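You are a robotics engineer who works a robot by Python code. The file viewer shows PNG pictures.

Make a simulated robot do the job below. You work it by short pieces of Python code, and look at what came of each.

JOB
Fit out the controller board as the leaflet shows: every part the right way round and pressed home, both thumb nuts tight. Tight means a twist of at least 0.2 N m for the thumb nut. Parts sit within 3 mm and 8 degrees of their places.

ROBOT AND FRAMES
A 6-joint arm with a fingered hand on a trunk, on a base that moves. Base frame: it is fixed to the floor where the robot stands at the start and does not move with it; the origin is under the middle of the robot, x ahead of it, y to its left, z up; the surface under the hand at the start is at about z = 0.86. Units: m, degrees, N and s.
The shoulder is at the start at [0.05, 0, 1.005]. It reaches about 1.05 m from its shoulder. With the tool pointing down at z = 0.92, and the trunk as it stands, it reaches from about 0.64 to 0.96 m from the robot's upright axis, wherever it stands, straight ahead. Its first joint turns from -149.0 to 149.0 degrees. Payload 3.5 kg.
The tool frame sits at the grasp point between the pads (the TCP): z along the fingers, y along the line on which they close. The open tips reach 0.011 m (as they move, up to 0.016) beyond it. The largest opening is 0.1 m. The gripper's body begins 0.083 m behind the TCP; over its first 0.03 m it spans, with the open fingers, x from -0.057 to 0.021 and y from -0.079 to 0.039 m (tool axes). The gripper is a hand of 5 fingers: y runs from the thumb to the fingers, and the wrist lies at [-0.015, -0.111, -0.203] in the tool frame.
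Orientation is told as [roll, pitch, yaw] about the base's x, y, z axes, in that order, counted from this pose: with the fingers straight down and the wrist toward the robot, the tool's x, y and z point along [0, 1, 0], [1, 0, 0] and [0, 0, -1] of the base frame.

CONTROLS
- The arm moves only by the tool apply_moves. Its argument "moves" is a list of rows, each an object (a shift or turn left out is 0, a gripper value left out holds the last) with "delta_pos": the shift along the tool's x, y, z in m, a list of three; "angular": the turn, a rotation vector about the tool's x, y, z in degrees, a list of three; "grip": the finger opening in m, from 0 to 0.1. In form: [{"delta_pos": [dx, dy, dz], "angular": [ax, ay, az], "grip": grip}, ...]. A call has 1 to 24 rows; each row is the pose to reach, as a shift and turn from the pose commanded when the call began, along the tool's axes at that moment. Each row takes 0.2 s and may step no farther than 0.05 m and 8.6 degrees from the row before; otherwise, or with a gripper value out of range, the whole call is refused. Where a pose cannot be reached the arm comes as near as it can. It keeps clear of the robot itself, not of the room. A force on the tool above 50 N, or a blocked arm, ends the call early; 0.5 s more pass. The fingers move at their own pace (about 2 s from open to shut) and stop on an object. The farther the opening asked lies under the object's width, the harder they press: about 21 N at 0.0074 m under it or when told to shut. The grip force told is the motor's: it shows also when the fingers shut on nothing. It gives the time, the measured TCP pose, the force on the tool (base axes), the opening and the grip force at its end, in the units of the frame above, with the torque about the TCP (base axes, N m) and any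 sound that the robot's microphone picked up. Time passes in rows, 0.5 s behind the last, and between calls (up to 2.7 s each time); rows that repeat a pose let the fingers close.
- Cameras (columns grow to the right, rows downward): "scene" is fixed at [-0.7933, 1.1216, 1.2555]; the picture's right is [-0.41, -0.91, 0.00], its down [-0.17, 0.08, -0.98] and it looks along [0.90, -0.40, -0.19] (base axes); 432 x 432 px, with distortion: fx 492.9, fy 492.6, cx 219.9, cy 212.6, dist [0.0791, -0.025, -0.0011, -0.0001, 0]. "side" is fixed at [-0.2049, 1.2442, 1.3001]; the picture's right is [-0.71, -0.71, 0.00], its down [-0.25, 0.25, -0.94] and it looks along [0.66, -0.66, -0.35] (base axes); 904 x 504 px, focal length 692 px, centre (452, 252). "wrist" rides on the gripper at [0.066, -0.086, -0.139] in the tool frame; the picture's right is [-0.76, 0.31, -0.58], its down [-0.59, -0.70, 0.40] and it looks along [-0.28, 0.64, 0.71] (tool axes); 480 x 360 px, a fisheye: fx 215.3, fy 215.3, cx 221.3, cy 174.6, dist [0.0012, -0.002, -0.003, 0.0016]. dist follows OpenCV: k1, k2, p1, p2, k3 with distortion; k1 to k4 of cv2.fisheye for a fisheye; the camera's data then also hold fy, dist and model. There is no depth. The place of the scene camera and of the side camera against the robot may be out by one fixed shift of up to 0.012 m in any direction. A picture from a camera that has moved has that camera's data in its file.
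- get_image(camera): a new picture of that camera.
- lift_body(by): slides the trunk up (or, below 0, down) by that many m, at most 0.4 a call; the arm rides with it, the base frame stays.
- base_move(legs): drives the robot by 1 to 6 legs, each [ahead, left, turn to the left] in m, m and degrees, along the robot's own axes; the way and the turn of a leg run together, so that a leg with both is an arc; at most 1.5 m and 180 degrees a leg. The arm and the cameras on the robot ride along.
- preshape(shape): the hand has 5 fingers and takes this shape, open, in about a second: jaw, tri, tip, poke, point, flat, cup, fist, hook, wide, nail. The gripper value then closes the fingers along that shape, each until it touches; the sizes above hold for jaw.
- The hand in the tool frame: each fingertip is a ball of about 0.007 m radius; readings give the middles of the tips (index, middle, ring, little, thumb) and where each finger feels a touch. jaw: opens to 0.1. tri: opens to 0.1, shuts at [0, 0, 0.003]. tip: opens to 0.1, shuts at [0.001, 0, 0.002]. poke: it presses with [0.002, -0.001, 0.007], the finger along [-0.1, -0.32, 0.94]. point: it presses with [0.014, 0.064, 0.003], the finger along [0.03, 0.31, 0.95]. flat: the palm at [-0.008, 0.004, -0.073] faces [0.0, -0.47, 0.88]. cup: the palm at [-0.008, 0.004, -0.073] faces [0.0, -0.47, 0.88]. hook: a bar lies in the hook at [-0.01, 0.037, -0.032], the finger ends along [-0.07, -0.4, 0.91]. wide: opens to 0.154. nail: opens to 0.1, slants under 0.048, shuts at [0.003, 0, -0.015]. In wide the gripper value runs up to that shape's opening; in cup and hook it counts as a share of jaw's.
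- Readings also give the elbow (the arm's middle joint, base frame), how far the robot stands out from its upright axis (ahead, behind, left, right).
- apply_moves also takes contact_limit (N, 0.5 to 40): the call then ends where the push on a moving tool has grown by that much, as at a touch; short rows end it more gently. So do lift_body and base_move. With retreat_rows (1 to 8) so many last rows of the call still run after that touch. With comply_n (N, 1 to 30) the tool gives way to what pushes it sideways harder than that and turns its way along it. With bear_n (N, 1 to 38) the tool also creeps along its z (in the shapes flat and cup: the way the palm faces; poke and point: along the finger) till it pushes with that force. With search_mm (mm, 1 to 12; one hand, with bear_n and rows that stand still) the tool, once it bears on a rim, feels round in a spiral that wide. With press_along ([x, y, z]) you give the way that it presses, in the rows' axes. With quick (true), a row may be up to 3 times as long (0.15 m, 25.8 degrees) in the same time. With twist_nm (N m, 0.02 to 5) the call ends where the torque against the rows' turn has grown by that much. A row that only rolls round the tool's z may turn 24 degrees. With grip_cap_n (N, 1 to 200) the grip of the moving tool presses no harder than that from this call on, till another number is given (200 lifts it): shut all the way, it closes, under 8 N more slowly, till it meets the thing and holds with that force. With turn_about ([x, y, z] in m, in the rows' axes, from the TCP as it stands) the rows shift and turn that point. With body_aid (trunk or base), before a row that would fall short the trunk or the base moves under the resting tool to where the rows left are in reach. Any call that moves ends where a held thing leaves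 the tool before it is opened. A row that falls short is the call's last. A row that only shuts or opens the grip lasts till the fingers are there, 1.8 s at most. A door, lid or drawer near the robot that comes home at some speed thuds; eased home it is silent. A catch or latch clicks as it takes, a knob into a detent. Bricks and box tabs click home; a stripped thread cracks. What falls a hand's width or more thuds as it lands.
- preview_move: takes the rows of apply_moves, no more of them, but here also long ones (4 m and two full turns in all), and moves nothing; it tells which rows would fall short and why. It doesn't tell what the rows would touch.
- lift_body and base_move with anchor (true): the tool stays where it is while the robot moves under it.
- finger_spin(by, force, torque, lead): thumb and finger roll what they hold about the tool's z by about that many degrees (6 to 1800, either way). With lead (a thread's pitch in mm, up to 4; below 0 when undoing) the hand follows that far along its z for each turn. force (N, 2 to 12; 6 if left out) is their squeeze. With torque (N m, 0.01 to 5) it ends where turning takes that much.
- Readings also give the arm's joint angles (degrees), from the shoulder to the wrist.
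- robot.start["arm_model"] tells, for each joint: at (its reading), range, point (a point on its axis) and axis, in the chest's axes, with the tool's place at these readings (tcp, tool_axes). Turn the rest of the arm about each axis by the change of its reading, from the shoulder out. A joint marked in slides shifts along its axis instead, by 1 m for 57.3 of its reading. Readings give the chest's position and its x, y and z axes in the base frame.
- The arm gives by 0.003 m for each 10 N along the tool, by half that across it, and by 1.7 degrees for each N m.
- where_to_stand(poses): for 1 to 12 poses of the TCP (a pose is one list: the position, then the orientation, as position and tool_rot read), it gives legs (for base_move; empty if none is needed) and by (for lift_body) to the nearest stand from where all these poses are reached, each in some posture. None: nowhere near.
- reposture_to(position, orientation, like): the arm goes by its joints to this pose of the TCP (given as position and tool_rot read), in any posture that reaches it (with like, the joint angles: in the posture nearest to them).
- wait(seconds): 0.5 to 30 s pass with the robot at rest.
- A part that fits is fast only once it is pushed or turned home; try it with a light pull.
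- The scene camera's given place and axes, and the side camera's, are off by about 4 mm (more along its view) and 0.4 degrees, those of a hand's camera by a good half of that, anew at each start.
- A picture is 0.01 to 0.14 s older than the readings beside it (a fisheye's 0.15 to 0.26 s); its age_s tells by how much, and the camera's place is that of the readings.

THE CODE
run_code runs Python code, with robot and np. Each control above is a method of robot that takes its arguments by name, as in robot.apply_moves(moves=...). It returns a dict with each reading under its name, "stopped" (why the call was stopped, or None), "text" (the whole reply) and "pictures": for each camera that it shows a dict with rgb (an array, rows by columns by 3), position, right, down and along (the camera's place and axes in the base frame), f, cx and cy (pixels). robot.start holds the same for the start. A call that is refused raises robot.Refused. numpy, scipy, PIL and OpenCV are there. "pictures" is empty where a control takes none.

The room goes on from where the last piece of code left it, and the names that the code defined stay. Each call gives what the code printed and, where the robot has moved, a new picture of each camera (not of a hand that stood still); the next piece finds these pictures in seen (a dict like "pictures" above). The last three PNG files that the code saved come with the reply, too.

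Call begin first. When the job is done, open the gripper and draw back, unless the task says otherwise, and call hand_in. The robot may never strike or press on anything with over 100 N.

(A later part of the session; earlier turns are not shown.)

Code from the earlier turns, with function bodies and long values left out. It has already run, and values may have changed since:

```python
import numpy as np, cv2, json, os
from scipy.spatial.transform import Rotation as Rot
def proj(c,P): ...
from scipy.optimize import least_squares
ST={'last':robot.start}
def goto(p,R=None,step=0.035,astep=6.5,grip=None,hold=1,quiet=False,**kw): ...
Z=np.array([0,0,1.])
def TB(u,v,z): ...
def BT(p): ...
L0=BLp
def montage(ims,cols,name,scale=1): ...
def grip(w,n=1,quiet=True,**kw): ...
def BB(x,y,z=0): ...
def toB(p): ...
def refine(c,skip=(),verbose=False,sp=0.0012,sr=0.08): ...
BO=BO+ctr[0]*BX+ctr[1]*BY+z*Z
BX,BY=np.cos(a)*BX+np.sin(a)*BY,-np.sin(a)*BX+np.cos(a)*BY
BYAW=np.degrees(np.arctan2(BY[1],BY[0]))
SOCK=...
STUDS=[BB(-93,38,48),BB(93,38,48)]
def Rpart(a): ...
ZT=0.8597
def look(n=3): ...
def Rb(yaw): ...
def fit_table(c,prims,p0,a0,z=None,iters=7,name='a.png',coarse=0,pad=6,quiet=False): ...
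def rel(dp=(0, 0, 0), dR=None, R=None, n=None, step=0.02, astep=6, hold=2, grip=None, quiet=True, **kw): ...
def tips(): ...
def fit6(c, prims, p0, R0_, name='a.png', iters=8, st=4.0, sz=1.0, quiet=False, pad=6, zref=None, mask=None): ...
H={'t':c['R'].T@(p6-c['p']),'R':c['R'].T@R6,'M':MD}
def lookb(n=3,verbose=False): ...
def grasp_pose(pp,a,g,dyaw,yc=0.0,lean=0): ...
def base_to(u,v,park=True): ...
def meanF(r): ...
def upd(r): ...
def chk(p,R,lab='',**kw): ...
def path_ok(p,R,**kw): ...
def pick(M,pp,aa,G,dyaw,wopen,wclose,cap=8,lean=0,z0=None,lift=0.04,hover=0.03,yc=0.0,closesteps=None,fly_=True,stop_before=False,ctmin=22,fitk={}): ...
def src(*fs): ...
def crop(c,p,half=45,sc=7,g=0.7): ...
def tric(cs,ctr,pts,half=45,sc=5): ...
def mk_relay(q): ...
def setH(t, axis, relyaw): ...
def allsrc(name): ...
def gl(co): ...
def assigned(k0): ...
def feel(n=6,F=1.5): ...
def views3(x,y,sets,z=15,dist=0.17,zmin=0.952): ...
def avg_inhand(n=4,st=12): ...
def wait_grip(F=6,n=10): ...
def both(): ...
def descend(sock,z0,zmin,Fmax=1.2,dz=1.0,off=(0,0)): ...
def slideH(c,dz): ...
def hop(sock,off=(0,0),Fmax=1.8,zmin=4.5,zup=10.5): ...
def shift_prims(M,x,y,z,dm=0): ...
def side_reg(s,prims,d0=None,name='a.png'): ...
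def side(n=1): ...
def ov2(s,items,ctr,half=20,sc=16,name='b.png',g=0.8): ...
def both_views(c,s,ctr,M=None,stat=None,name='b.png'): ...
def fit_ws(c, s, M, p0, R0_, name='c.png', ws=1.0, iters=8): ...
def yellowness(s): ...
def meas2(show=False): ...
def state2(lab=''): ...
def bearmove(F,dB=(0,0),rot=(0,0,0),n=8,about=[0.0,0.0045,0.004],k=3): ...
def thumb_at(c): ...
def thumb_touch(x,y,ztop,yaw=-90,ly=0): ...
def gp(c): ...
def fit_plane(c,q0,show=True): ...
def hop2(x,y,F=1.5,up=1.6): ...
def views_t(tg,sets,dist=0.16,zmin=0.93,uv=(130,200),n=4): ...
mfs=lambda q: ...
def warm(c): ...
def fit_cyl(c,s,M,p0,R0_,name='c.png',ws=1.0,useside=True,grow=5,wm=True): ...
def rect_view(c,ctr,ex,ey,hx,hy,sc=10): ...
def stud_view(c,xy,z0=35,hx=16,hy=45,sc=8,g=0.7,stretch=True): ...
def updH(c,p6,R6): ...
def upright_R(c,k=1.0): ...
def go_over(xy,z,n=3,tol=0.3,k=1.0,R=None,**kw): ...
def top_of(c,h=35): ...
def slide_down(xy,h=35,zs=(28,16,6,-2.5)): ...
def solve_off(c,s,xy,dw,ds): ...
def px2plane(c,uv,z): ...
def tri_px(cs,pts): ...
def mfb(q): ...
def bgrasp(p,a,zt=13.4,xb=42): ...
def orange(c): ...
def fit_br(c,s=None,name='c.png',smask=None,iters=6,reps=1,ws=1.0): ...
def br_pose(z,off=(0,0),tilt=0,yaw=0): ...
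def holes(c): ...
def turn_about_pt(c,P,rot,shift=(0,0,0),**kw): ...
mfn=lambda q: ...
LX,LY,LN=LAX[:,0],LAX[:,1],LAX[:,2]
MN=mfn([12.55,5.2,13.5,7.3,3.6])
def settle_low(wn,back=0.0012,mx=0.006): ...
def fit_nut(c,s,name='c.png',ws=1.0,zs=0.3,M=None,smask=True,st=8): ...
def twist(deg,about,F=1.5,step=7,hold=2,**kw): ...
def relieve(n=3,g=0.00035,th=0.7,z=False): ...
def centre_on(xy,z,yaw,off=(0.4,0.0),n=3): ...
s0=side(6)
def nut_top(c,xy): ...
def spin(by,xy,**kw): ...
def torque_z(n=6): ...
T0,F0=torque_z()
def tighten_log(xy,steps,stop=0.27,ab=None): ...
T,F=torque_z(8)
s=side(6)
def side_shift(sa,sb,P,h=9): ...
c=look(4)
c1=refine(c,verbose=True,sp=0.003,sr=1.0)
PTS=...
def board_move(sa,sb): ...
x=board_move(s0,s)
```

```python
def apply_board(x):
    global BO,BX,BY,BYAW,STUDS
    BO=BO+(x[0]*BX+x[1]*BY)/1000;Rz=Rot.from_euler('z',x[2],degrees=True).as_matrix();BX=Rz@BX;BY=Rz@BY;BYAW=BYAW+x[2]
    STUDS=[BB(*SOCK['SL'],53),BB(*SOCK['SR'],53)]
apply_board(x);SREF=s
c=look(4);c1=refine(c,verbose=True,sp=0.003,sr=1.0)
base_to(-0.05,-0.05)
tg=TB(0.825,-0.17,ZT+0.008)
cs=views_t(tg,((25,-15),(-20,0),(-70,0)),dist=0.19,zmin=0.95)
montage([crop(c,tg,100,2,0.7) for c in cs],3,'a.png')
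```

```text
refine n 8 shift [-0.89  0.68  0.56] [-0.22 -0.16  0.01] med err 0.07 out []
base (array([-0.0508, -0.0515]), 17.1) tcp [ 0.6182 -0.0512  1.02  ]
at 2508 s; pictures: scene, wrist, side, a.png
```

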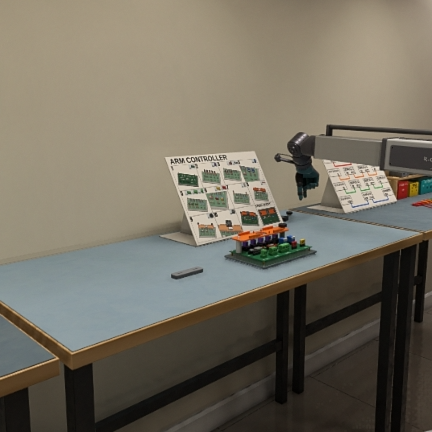

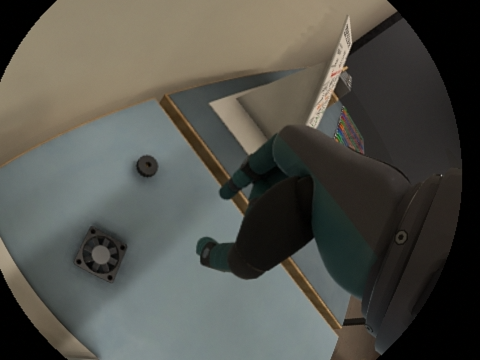

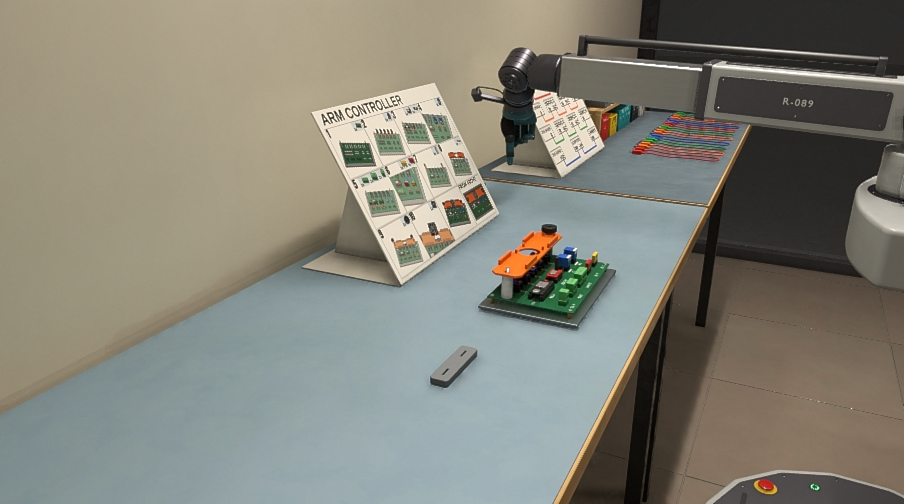

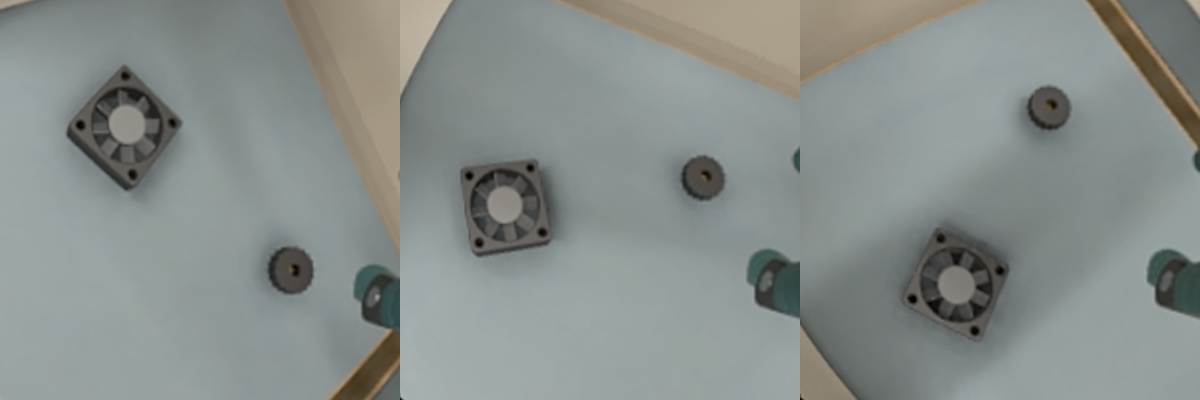

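```python
pn,e=tric(cs,tg,[(293,270),(706-400,176),(1051-800,104)],half=100,sc=2);print('nut',BT(pn),e,(pn[2]-ZT)*1000)
pf_,e=tric(cs,tg,[(127,124),(505-400,204),(957-800,285)],half=100,sc=2);print('fan',BT(pf_),e,(pf_[2]-ZT)*1000)
CSF=cs;pFAN=np.r_[pf_[:2],ZT]
pN=np.r_[pn[:2],ZT]
pg,Rg=grasp_pose(pN,0,(0,0,11.2),0);chk(pg,Rg,'pick',w=0.038)
grip(0.04,2,grip_cap_n=8)
pp,aa=pick(MN,pN,0,(0,0,11.2),0,0.038,0.017,hover=0.03,stop_before=True,ctmin=15,fitk={'round':True})
c=look(4);print((c['p'][2]-ZT)*1000,(c['R'].T@(pp-c['p'])*1000).round(1))
montage([crop(c,pp+0.01*Z,45,6)],1,'b.png');tips()
```

```text
nut [ 0.8533 -0.2262  0.872 ] 1.3138084076959675 12.27266652946235
fan [ 0.8048 -0.1238  0.8753] 1.4464917364061658 15.566818271301464
pick tcp [ 0.853 -0.227  0.874] yaw 0 q [ 13.  86.   0.  16.  11. -51. -19.] margin 25 {'leaf': 0.097, 'wall': 0.058, 'stud': 0.3886} camgap 0.11
 hover 0 [ 0.8524 -0.2263  0.8597] 0.0 contrast 95
 hover 1 [ 0.8528 -0.2258  0.8597] 0.0 contrast 102
 hover 2 [ 0.8534 -0.2266  0.8597] 0.0 contrast 82
  err [ 0.6 -0.8  0.3] -0.3
 hover 3 [ 0.8526 -0.2265  0.8597] 250.7 contrast 80
  err [-0.9 -0.1 -0.9] 0.2
14.893535694898041 [ 1.4 -0.8 14.9]
  w 0.0308 F 0.0 idx [-0.3 26.3  5.1] mid [ -8.7 -11.5 -31.7] th [ -0.7 -26.4   3. ] touch None
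at 2523 s; pictures: scene, wrist, side, a.png, b.png
```

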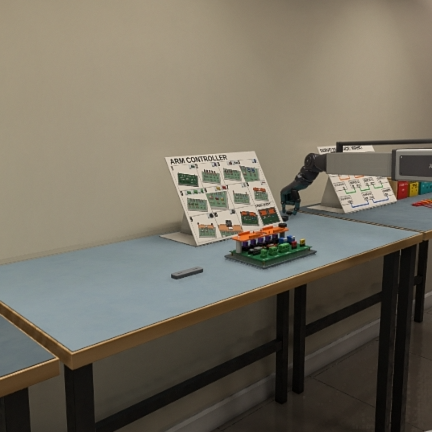

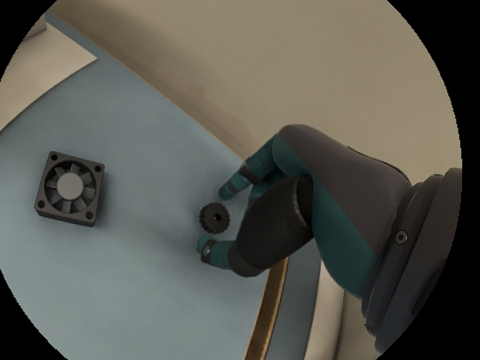

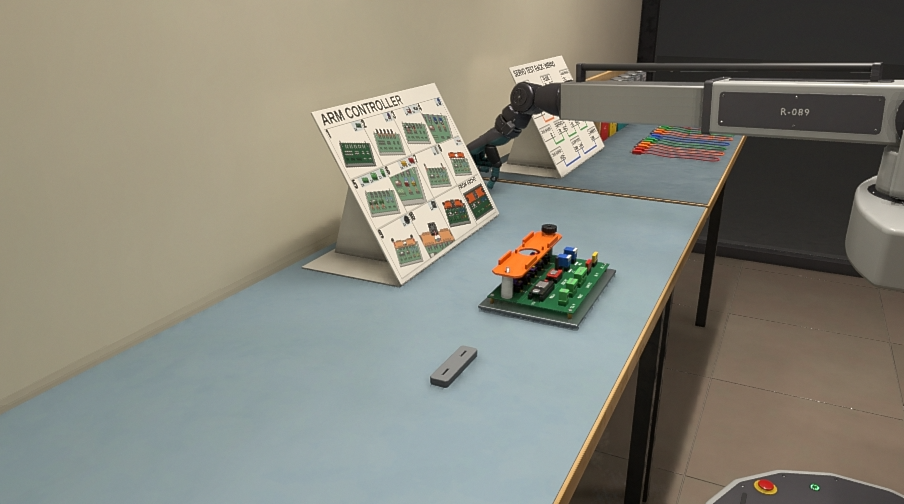

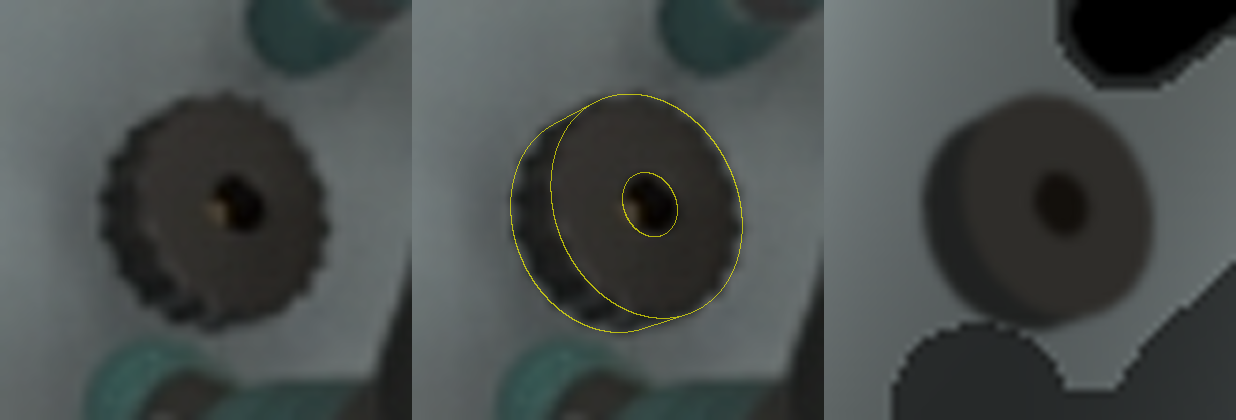

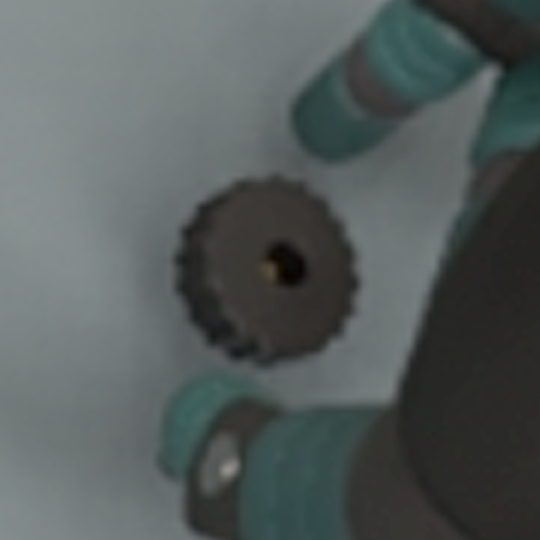

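```python
c=settle_low(0.032)
for k in range(3):
    pp,aa=fit_table(c,MN,pp,0,name=None,quiet=True);e=c['R'].T@(pp-c['p'])*1000;print(e.round(1))
    if abs(e[0]-0.0)<0.5 and abs(e[1])<1.0: break
    rel(c['R']@np.array([e[0]-0.0,e[1],0])/1000,hold=3);c=look(4)
for wd in (0.025,0.016): grip(wd,2,grip_cap_n=8);tips()
upd(robot.wait(seconds=0.8));tips()
c=look(4);p6,R6=fit6(c,MN,pp,Rpart(0),sz=0.1,zref=ZT,name='a.png',st=6)
H.clear();H.update(t=c['R'].T@(p6-c['p']),R=c['R'].T@R6,M=MN)
```

```text
w 0.0286 F 0.2 idx [ 1.3 23.2  4.1] mid [ -8.7 -11.5 -31.7] th [ -0.6 -23.4   2.4] touch None
time_s=2528.4 position=[0.8824, 0.0559, 0.8717] tool_rot=[-0.3, 0.0, 19.0] wrist_force=[-0.1, -1.0, 0.9] ft_torque=[0.03, 0.03, 0.0] width=0.0286 grasp_force=0.1 joint angles=[12.7, 86.3, 0.0, 16.5, 11.0, -50.7, -19.0] STOPPED:stopped in row 8: the force on the tool changed by as much as was asked; the commanded pose now lies on the row's line, as far along as the tool got | touch: [-, -, -, -, [0.0038, -0.0258, 0.0124]] | joints allow a turn about the tool's z of: [70.0, -30.0] | stopped in row 8: the force on the tool changed by as much as was asked; the commanded pose now lies on the row's line, as far along as the tool got
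touch: tcp above table 12.0 True
  w 0.0286 F 0.1 idx [ 1.3 23.2  4.1] mid [ -8.7 -11.5 -31.7] th [ -0.6 -23.4   2.4] touch [None, None, None, None, [3.8, -25.8, 12.4]]
now 13.2
  w 0.0286 F 0.1 idx [ 1.3 23.2  4.1] mid [ -8.7 -11.5 -31.7] th [ -0.6 -23.4   2.4] touch None
[ 1.8 -0.5 13.2]
[-0.5  0.6 14.5]
  w 0.0258 F 3.7 idx [ 0.5 15.7  3.7] mid [ -8.3 -13.3 -35.6] th [ -0.1 -18.7   1.7] touch [[-0.7, 10.8, 2.5], None, None, None, [1.4, -13.1, 1.2]]
  w 0.019 F 8.0 idx [ 1.  15.   3.4] mid [ -7.7 -16.5 -46.3] th [  1.  -20.1   3.1] touch [[1.2, 9.8, 3.0], None, None, None, [1.3, -14.6, 3.4]]
  w 0.0189 F 7.9 idx [ 1.  15.   3.4] mid [ -8.5 -15.8 -48.1] th [  1.  -20.1   3.1] touch [[0.7, 9.3, 3.0], None, None, None, [1.3, -14.0, 2.6]]
fit6 in tool [ 0.2  0.3 14.4] axis in tool deg [-1.9 -4.3] a -12.3 rel yaw 12.1 rms 3.7 sd [0.09 0.05 0.09 0.94 0.81 4.54]
at 2533 s; pictures: scene, wrist, side, a.png
```

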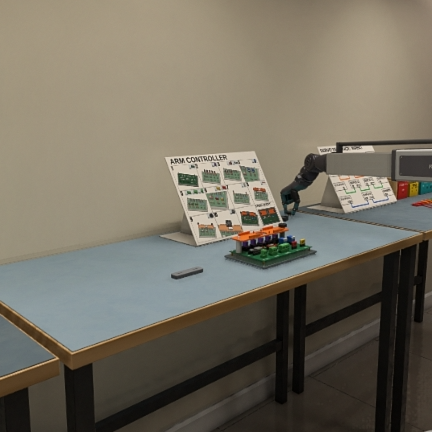

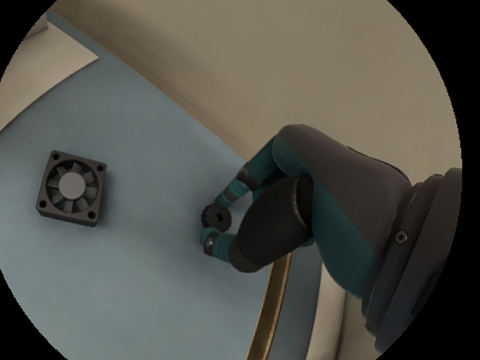

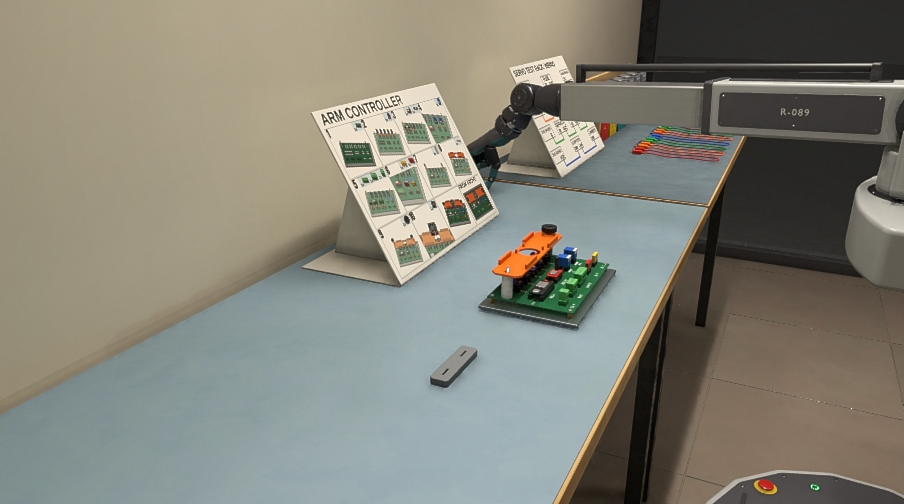

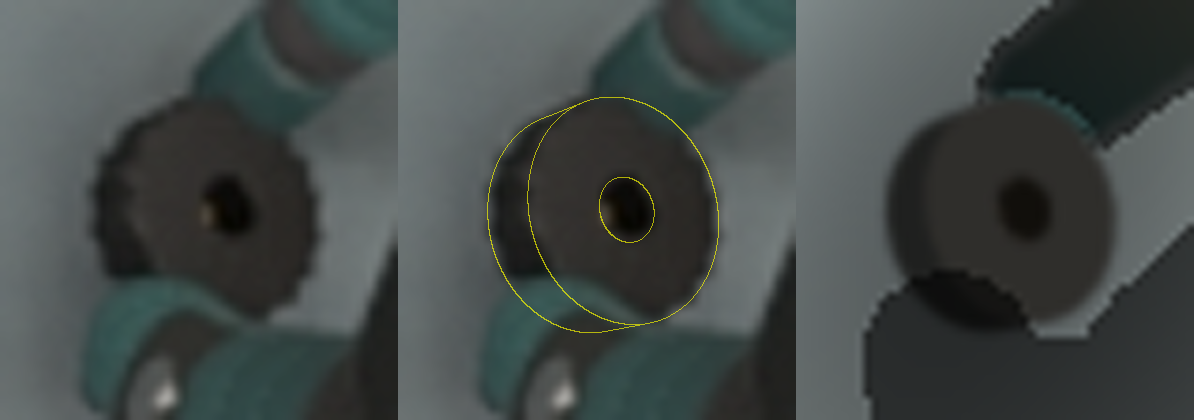

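```python
rel([0,0,0.012],step=0.003,hold=0);rel([0,0,0.025],step=0.008,hold=3);upd(robot.wait(seconds=0.5));tips()
assert ST['last']['grasp_force']>3
wp=TB(0.63,-0.1,0.915);print(path_ok(wp,Rb(15)).round(3));goto(wp,Rb(15),step=0.015,astep=2,quiet=True,hold=3);tips()
setH([0.2,-1.0,14.4],[0,0],0)
c=look(6);s=side(6);fit_nut(c,s)
montage([crop(c,c['p'],45,6),crop(s,c['p'],30,9)],2,'b.png')
```

```text
w 0.0189 F 7.5 idx [ 1.  15.   3.4] mid [ -8.5 -15.  -48.4] th [  1.  -20.1   3.1] touch [[1.7, 10.5, 2.4], None, None, None, [1.4, -14.0, 2.2]]
[0.086 0.058 0.241 0.052 0.039 0.058 0.035]
  w 0.0189 F 8.0 idx [ 1.  15.   3.4] mid [ -8.5 -15.  -48.4] th [  1.  -20.1   3.1] touch [[1.4, 10.3, 3.4], None, None, None, [1.7, -14.3, 3.3]]
at [379.88 119.86  22.82] tilt [ 1.2 -0.2] tool [ 0.5 -0.5 13.6] axis [-0.5 -0.7] rms 3.8 [0.09 0.04 0.1  0.49 0.46]
at 2541 s; pictures: scene, wrist, side, c.png, b.png
```

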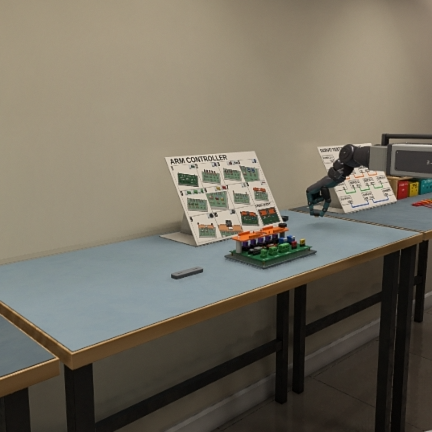

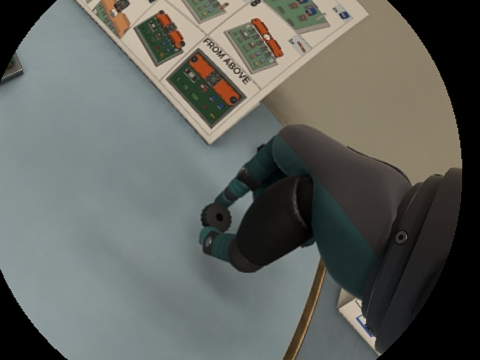

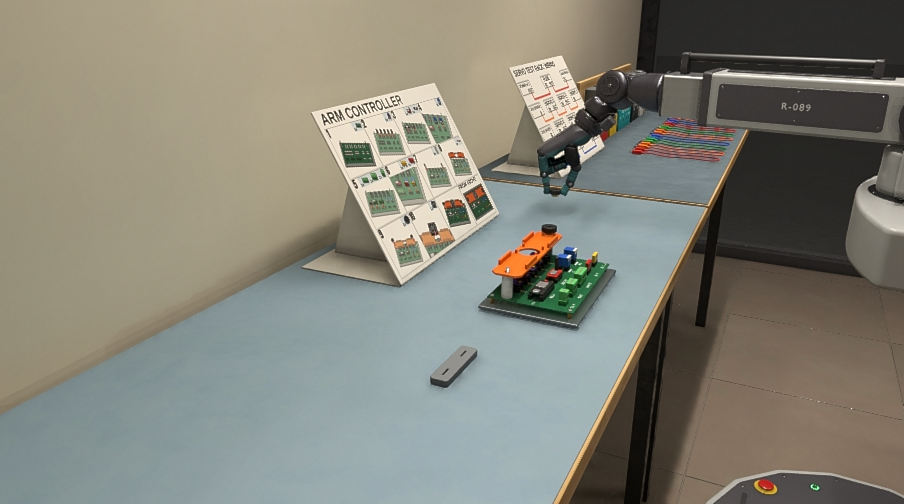

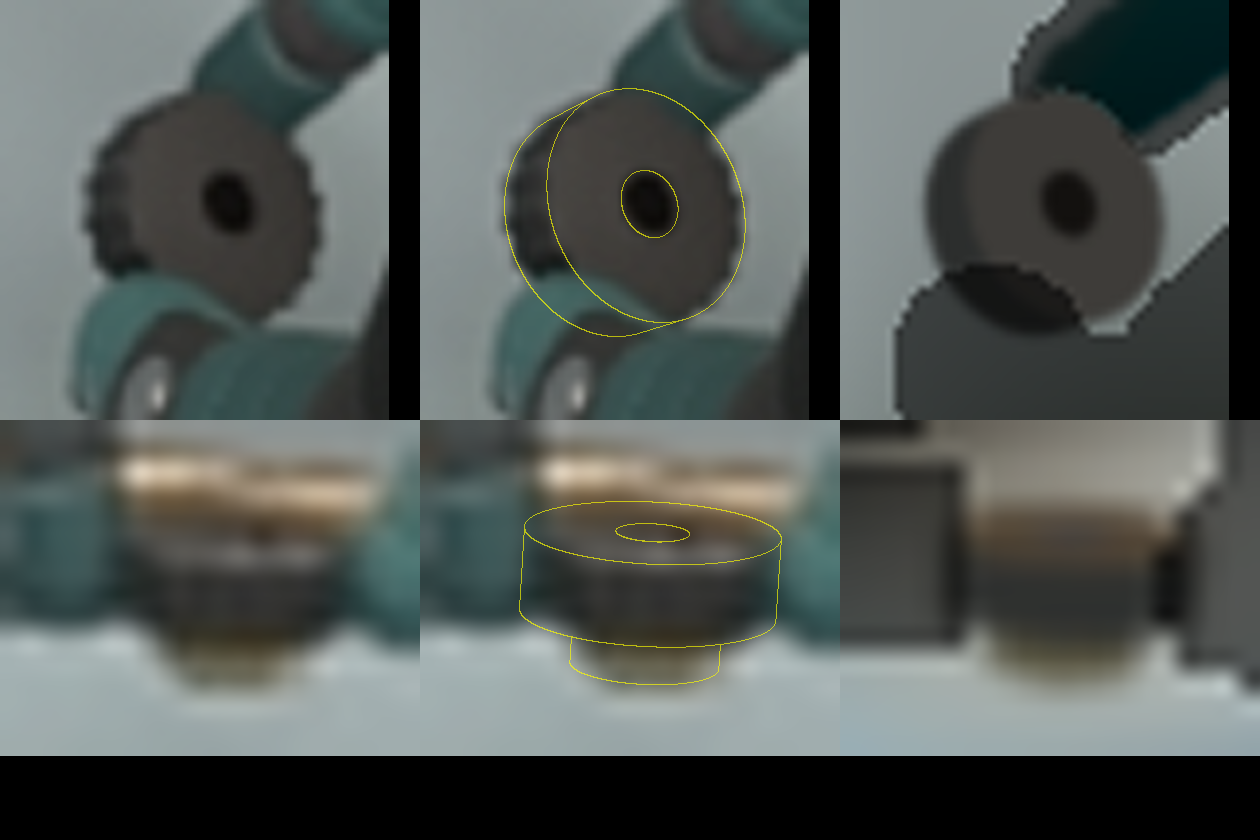

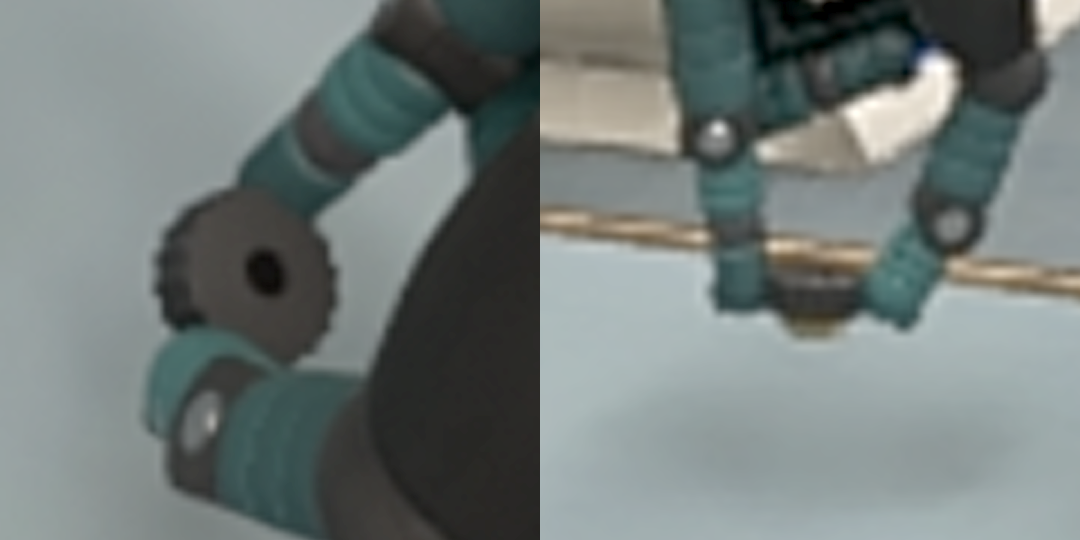

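```python
Rs=Rb(15)
for wp in (TB(0.63,-0.05,0.97),TB(0.61,0.2,0.975),BB(*SOCK['SL'],70)-Rs@H['t']):
    ok=path_ok(wp,Rs);print(ok.round(3));assert ok[:3].min()>0.008 and ok[3:].min()>0
    goto(wp,Rs,step=0.015,quiet=True,hold=3)
tips()
c=lookb(4,verbose=True);s=side(4);fit_nut(c,s,name=None)
c=go_over(SOCK['SL'],53,k=0.0)
c=lookb(6);s=side(6);fit_nut(c,s);tips()
montage([stud_view(cc,SOCK['SL'],z0=52,hy=25,hx=24,sc=10,g=0.55)[0] for cc in(c,s)],2,'a.png')
```

```text
[0.092 0.273 0.23  0.048 0.269 0.054 0.035]
[0.098 0.273 0.053 0.042 0.253 0.054 0.036]
[0.126 0.294 0.022 0.066 0.221 0.053 0.036]
  w 0.0191 F 7.5 idx [ 1.  15.   3.4] mid [ -8.5 -15.  -48.4] th [  0.7 -18.6   1.7] touch [[0.1, 10.5, 2.9], None, None, None, [1.7, -13.8, 2.2]]
refine n 9 shift [-0.15  0.57 -0.67] [0.02 0.01 0.  ] med err 0.09 out []
at [-94.46  35.53  72.3 ] tilt [2.4 0.2] tool [ 1.6 -1.7 12.1] axis [-2.3 -0.5] rms 6.7 [0.11 0.06 0.12 0.6  0.55]
 part at [-94.09  38.77  53.85] a 14.8 tilt [2.3 0.2]
at [-94.11  39.64  53.97] tilt [1. 3.] tool [ 1.3 -0.9 12.1] axis [-1.7  2.6] rms 6.6 [0.12 0.07 0.12 0.59 0.56]
  w 0.0205 F 8.0 idx [ 0.9 16.3  3.2] mid [ -8.5 -15.  -48.4] th [  0.6 -17.8   2.1] touch [[0.9, 12.6, 3.2], None, None, None, [1.6, -13.5, 1.9]]
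at 2554 s; pictures: scene, wrist, side, c.png, a.png
```

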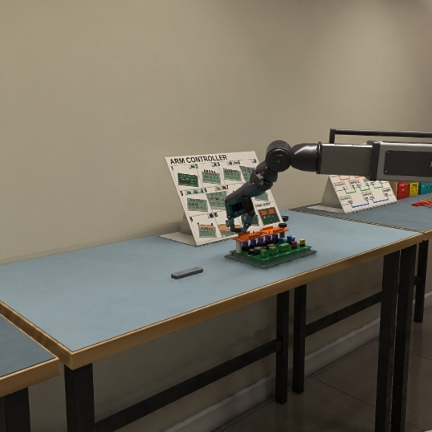

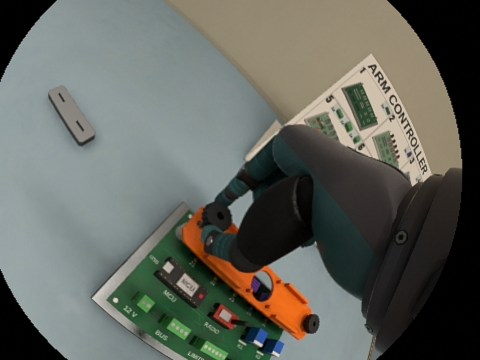

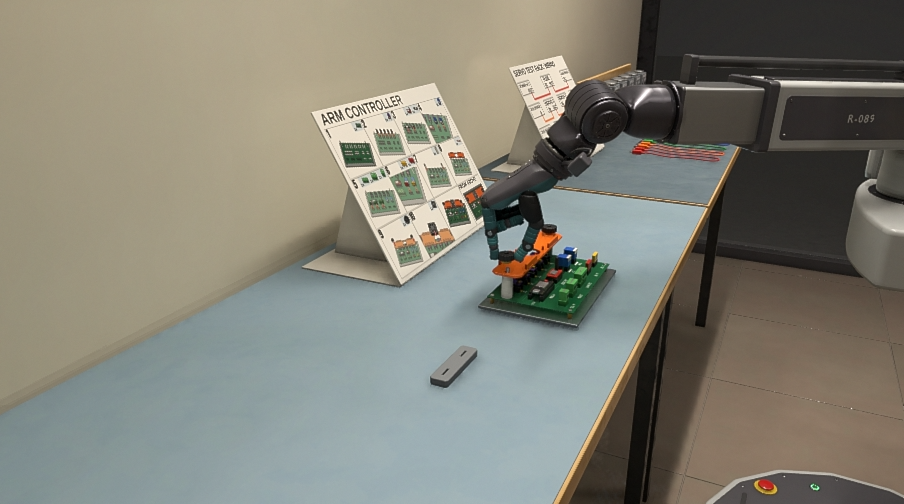

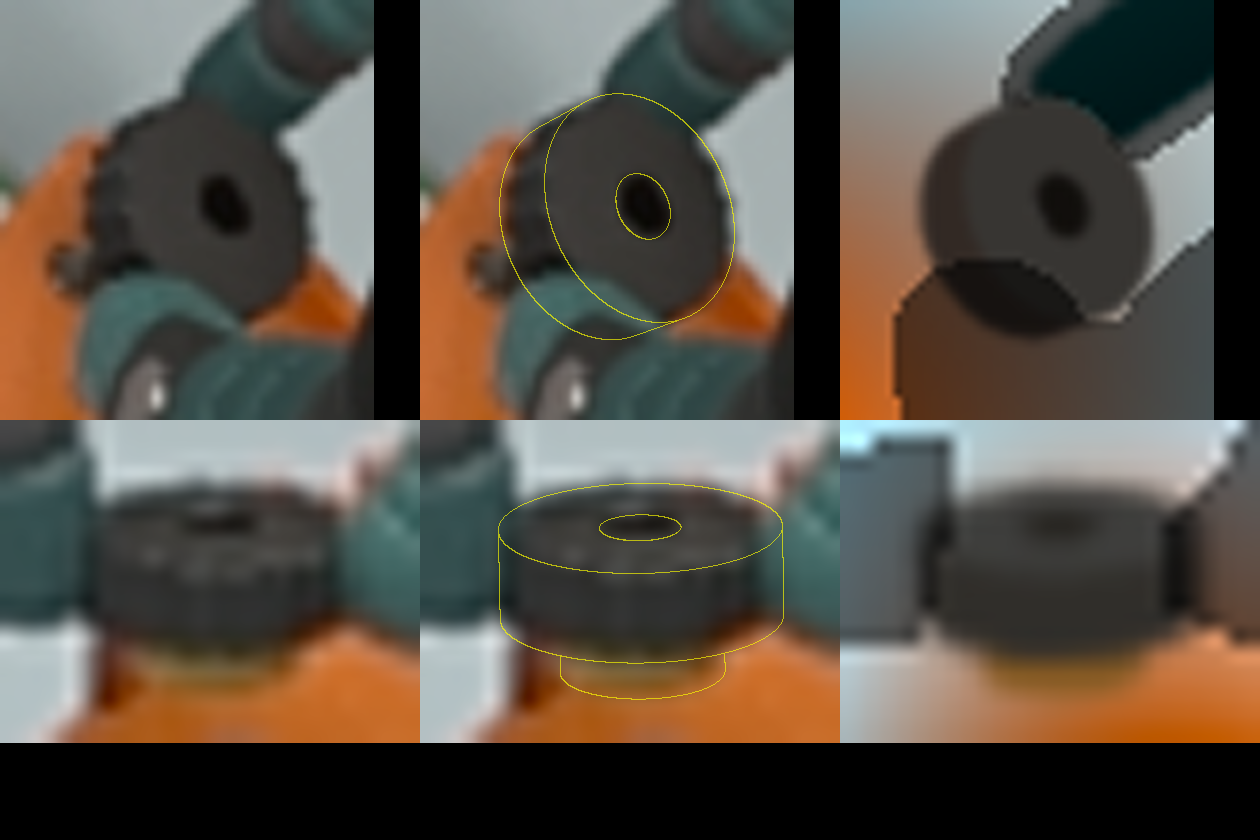

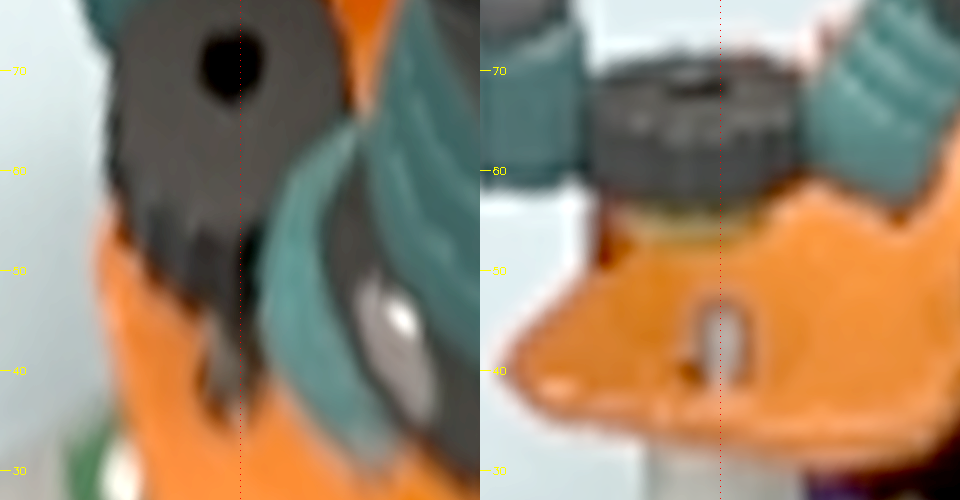

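```python
o=solve_off(c,s,SOCK['SL'],-0.2,-2.5);print(o)
p_before=toB(c['p'])
rel(-(o[0]*BX+o[1]*BY)/1000-0.003*Z,hold=3)
c=lookb(6);s=side(6);print((toB(c['p'])-p_before).round(2))
montage([stud_view(cc,SOCK['SL'],z0=52,hy=25,hx=24,sc=10,g=0.55)[0] for cc in(c,s)],2,'a.png')
```

```text
[1.1607 3.1196]
[-1.24 -3.14 -2.79]
at 2555 s; pictures: scene, wrist, side, a.png
```

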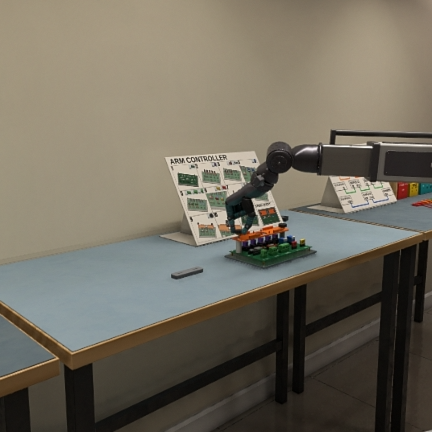

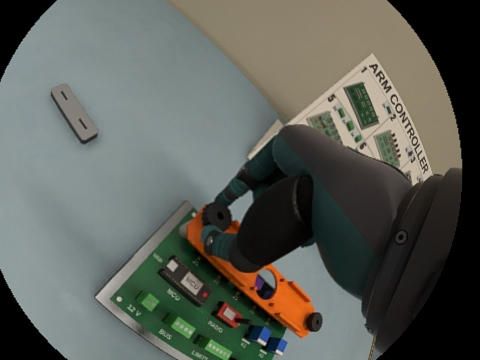

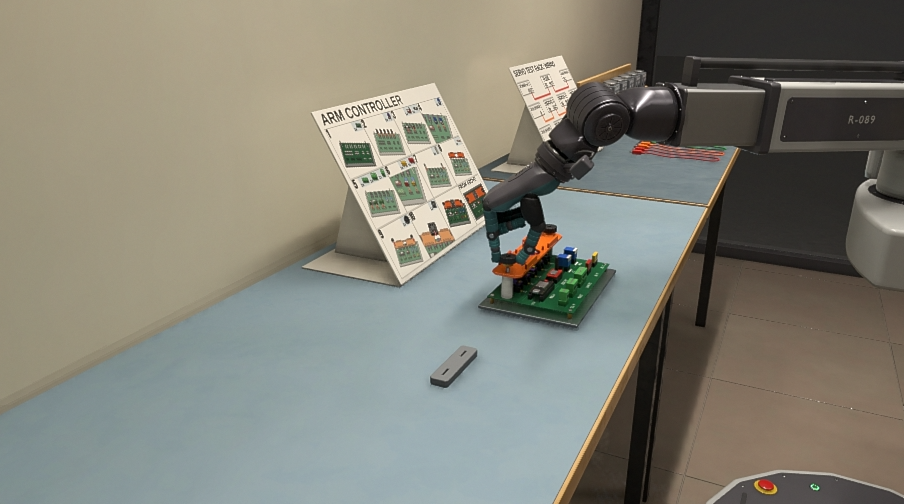

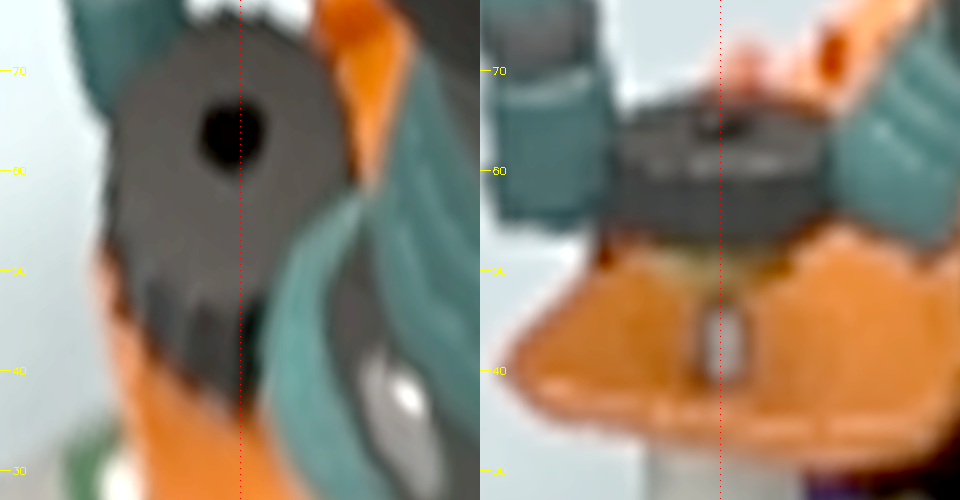

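```python
r=rel([0,0,-0.010],step=0.0007,hold=2,contact_limit=1.8)
r=upd(robot.wait(seconds=0.6));print(BT(meanF(r)).round(1));tips()
c=lookb(6);s=side(6);print(toB(c['p']).round(1),nut_top(c,SOCK['SL']))
montage([stud_view(cc,SOCK['SL'],z0=50,hy=25,hx=24,sc=10,g=0.55)[0] for cc in(c,s)],2,'a.png')
```

```text
time_s=2557.5 position=[0.3947, 0.525, 0.9382] tool_rot=[0.1, 0.1, 34.0] wrist_force=[1.5, 0.3, 0.1] ft_torque=[0.0, -0.01, 0.02] width=0.0201 grasp_force=7.6 joint angles=[-42.3, 91.6, 0.0, 5.8, -17.4, -58.6, 30.1] STOPPED:stopped in row 10: the force on the tool changed by as much as was asked; the commanded pose now lies on the row's line, as far along as the tool got | touch: [[0.0012, 0.0119, 0.0025], -, -, -, [0.0015, -0.0122, 0.0023]] | joints allow a turn about the tool's z of: [100.0, -150.0] | stopped in row 10: the force on the tool changed by as much as was asked; the commanded pose now lies on the row's line, as far along as the tool got
[ 0.8 -0.6  0.2]
  w 0.0201 F 7.9 idx [ 1.6 16.1  3.7] mid [ -8.5 -15.  -48.4] th [  1.6 -18.3   2.4] touch [[0.9, 12.6, 2.7], None, None, None, [1.9, -11.5, 2.4]]
[-93.3  38.   57.7] (np.float64(58.66), np.float64(-0.42))
at 2558 s; pictures: scene, wrist, side, a.png
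```

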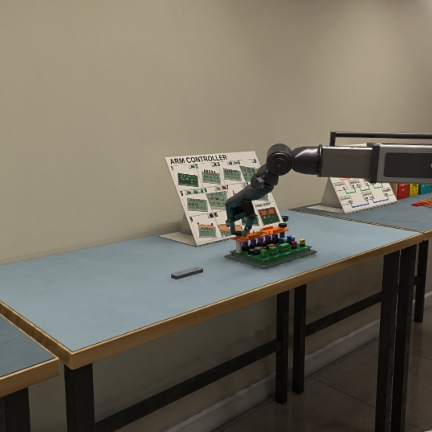

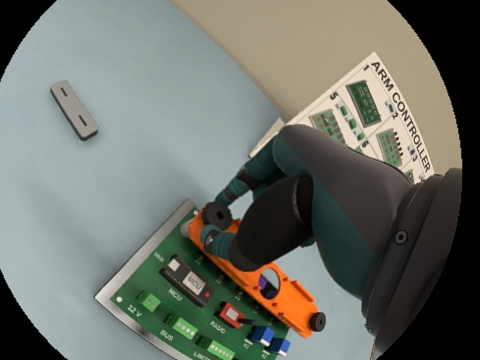

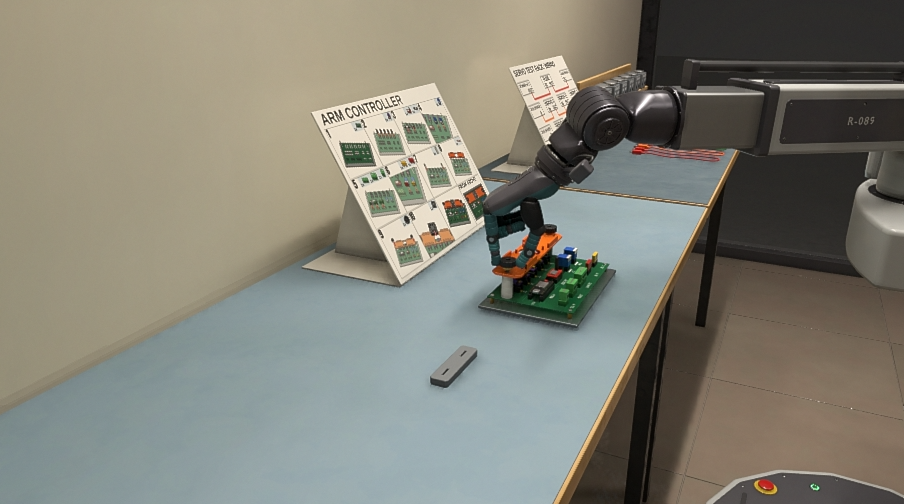

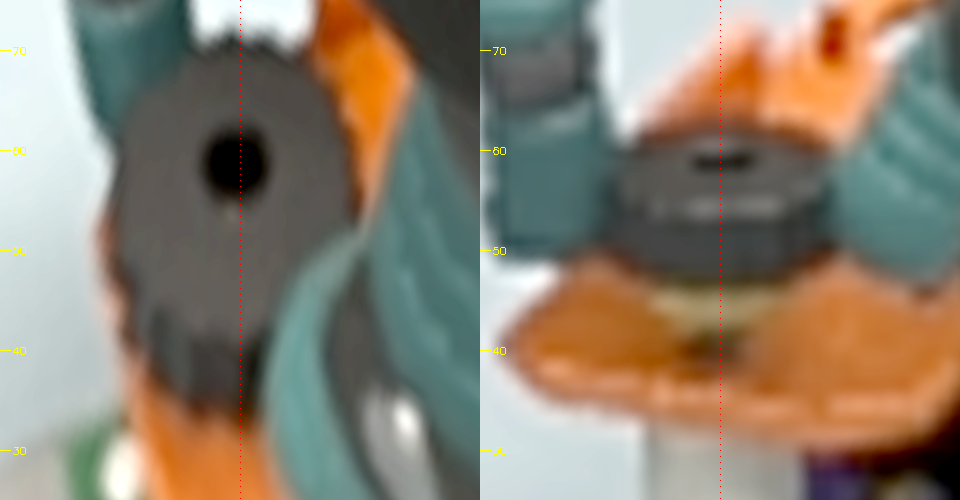

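```python
r=bearmove(1.5,n=8,about=[0,0,0]);c=lookb(3);print(toB(c['p']).round(1),nut_top(c,SOCK['SL']),BT(meanF(r)).round(1))
relieve(2)
c=lookb(3);ab=c['R'].T@(BB(*SOCK['SL'],53)-c['p']);print((ab*1000).round(1))
r=twist(38,ab,twist_nm=0.12,step=5)
relieve(3)
c=lookb(4);print(toB(c['p']).round(1),nut_top(c,SOCK['SL']));tips()
r=rel([0,0,0.0025],step=0.0005,hold=2);r=upd(robot.wait(seconds=0.8));print('pull',BT(meanF(r)).round(1))
c=lookb(4);s=side(6);print(toB(c['p']).round(1),nut_top(c,SOCK['SL']))
montage([stud_view(cc,SOCK['SL'],z0=50,hy=25,hx=24,sc=10,g=0.55)[0] for cc in(c,s)],2,'a.png')
```

```text
[-93.6  38.1  55.7] (np.float64(57.37), np.float64(-0.31)) [ 0.9 -0.6  0.5]
  force [ 0.8 -1.   2.3]
  force [0.5 1.3 1.5]
[ 0.8 -0.1  2.4]
time_s=2565.1 position=[0.3961, 0.5249, 0.936] tool_rot=[-0.2, 0.0, -4.1] wrist_force=[0.0, -0.3, 2.0] ft_torque=[-0.04, -0.08, 0.09] width=0.0204 grasp_force=8.0 joint angles=[-47.7, 91.3, 0.0, 8.5, -34.9, -78.6, 71.9] | mean force: [1.06, -0.39, 0.79] | touch: [[0.0009, 0.0128, 0.004], -, -, -, [0.002, -0.0139, 0.0023]] | joints allow a turn about the tool's z of: [60.0, -180.0]
  force [ 0.1 -1.2  1.1]
  force [-1.3 -0.   0.7]
  force [0.9 0.2 0.4]
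[-93.   37.8  55.2] (np.float64(56.61), np.float64(-0.05))
  w 0.0205 F 7.4 idx [ 0.9 15.9  2.6] mid [ -8.5 -15.  -48.4] th [  1.3 -17.8   1.8] touch [[0.3, 10.6, 3.9], None, None, None, [1.4, -13.4, 2.2]]
pull [ 1.4 -0.5 -3.1]
[-93.2  38.5  56.2] (np.float64(57.06), np.float64(-0.09))
at 2572 s; pictures: scene, wrist, side, a.png
```

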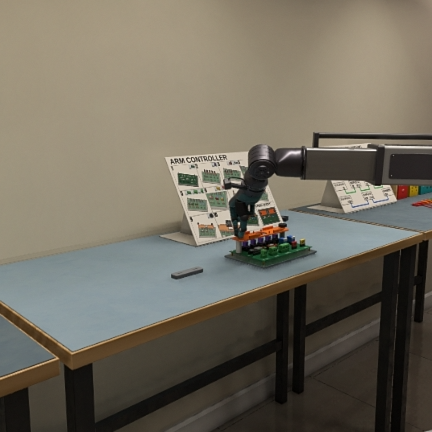

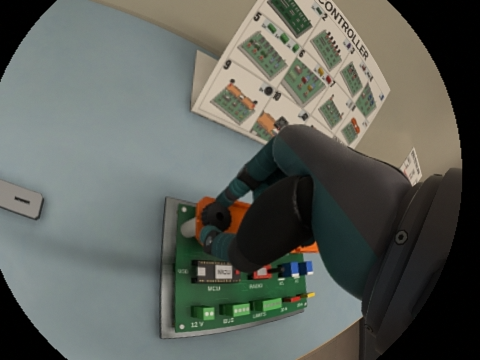

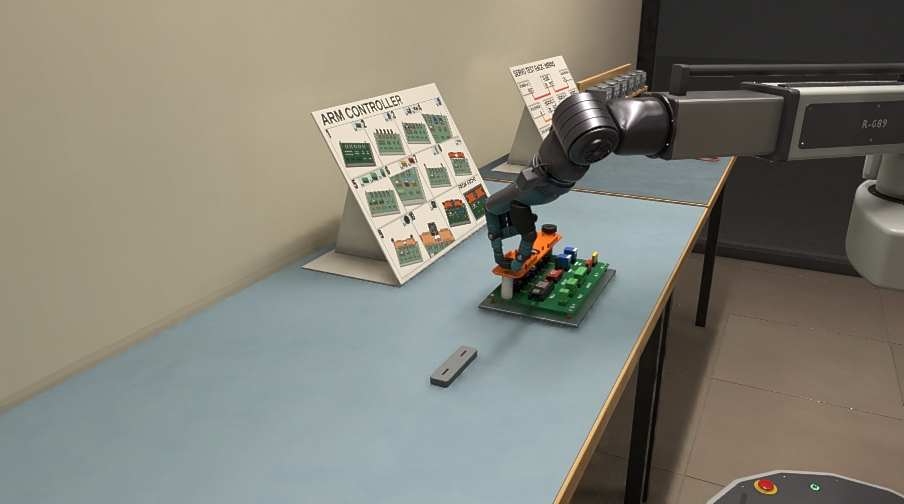

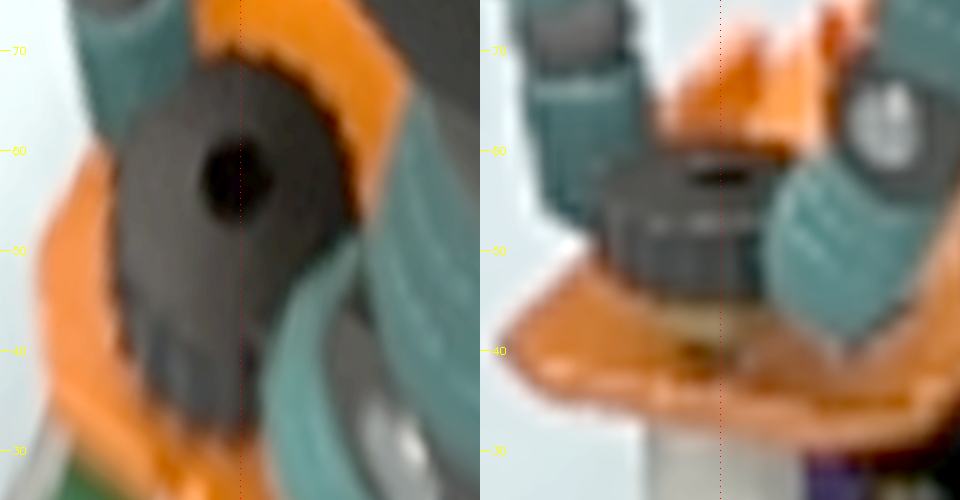

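```python
rel([0,0,-0.001],hold=1)
grip(0.038,3,grip_cap_n=200);upd(robot.wait(seconds=1));tips()
c=centre_on(SOCK['SL'],56.3,10)
s0=side(6);c0=lookb(4);print(nut_top(c0,SOCK['SL']))
r,c=spin(900,SOCK['SL'],force=6,torque=0.06,lead=1.2)
s=side(6);board_move(SREF,s)
montage([stud_view(cc,SOCK['SL'],z0=50,hy=22,hx=22,sc=8,g=0.55)[0] for cc in(c0,s0,c,s)],4,'a.png')
```

```text
w 0.0358 F 0.1 idx [-0.2 25.9  4.5] mid [ -9.3 -12.1 -32. ] th [ -0.1 -26.7   2.6] touch None
stud in tool [0.3 0.4 3.1] tcp z 56.4
(np.float64(57.2), np.float64(-0.34))
time_s: 2625.9 | wrist_force: [0.2, -0.1, -0.1] | mean force: [-0.72, -0.44, 0.12] | ft_torque: [0.02, 0.03, 0.0] | width: 0.0322 | grasp_force: 0.2 | fingers rolled: 900.0 | strokes: 22 None
tcp [-93.6  37.5  53.5] yaw 9.9 nut top (np.float64(53.74), np.float64(-0.08))
[-0.02 -0.01 -0.03] 0.057
at 2626 s; pictures: scene, wrist, side, a.png
```

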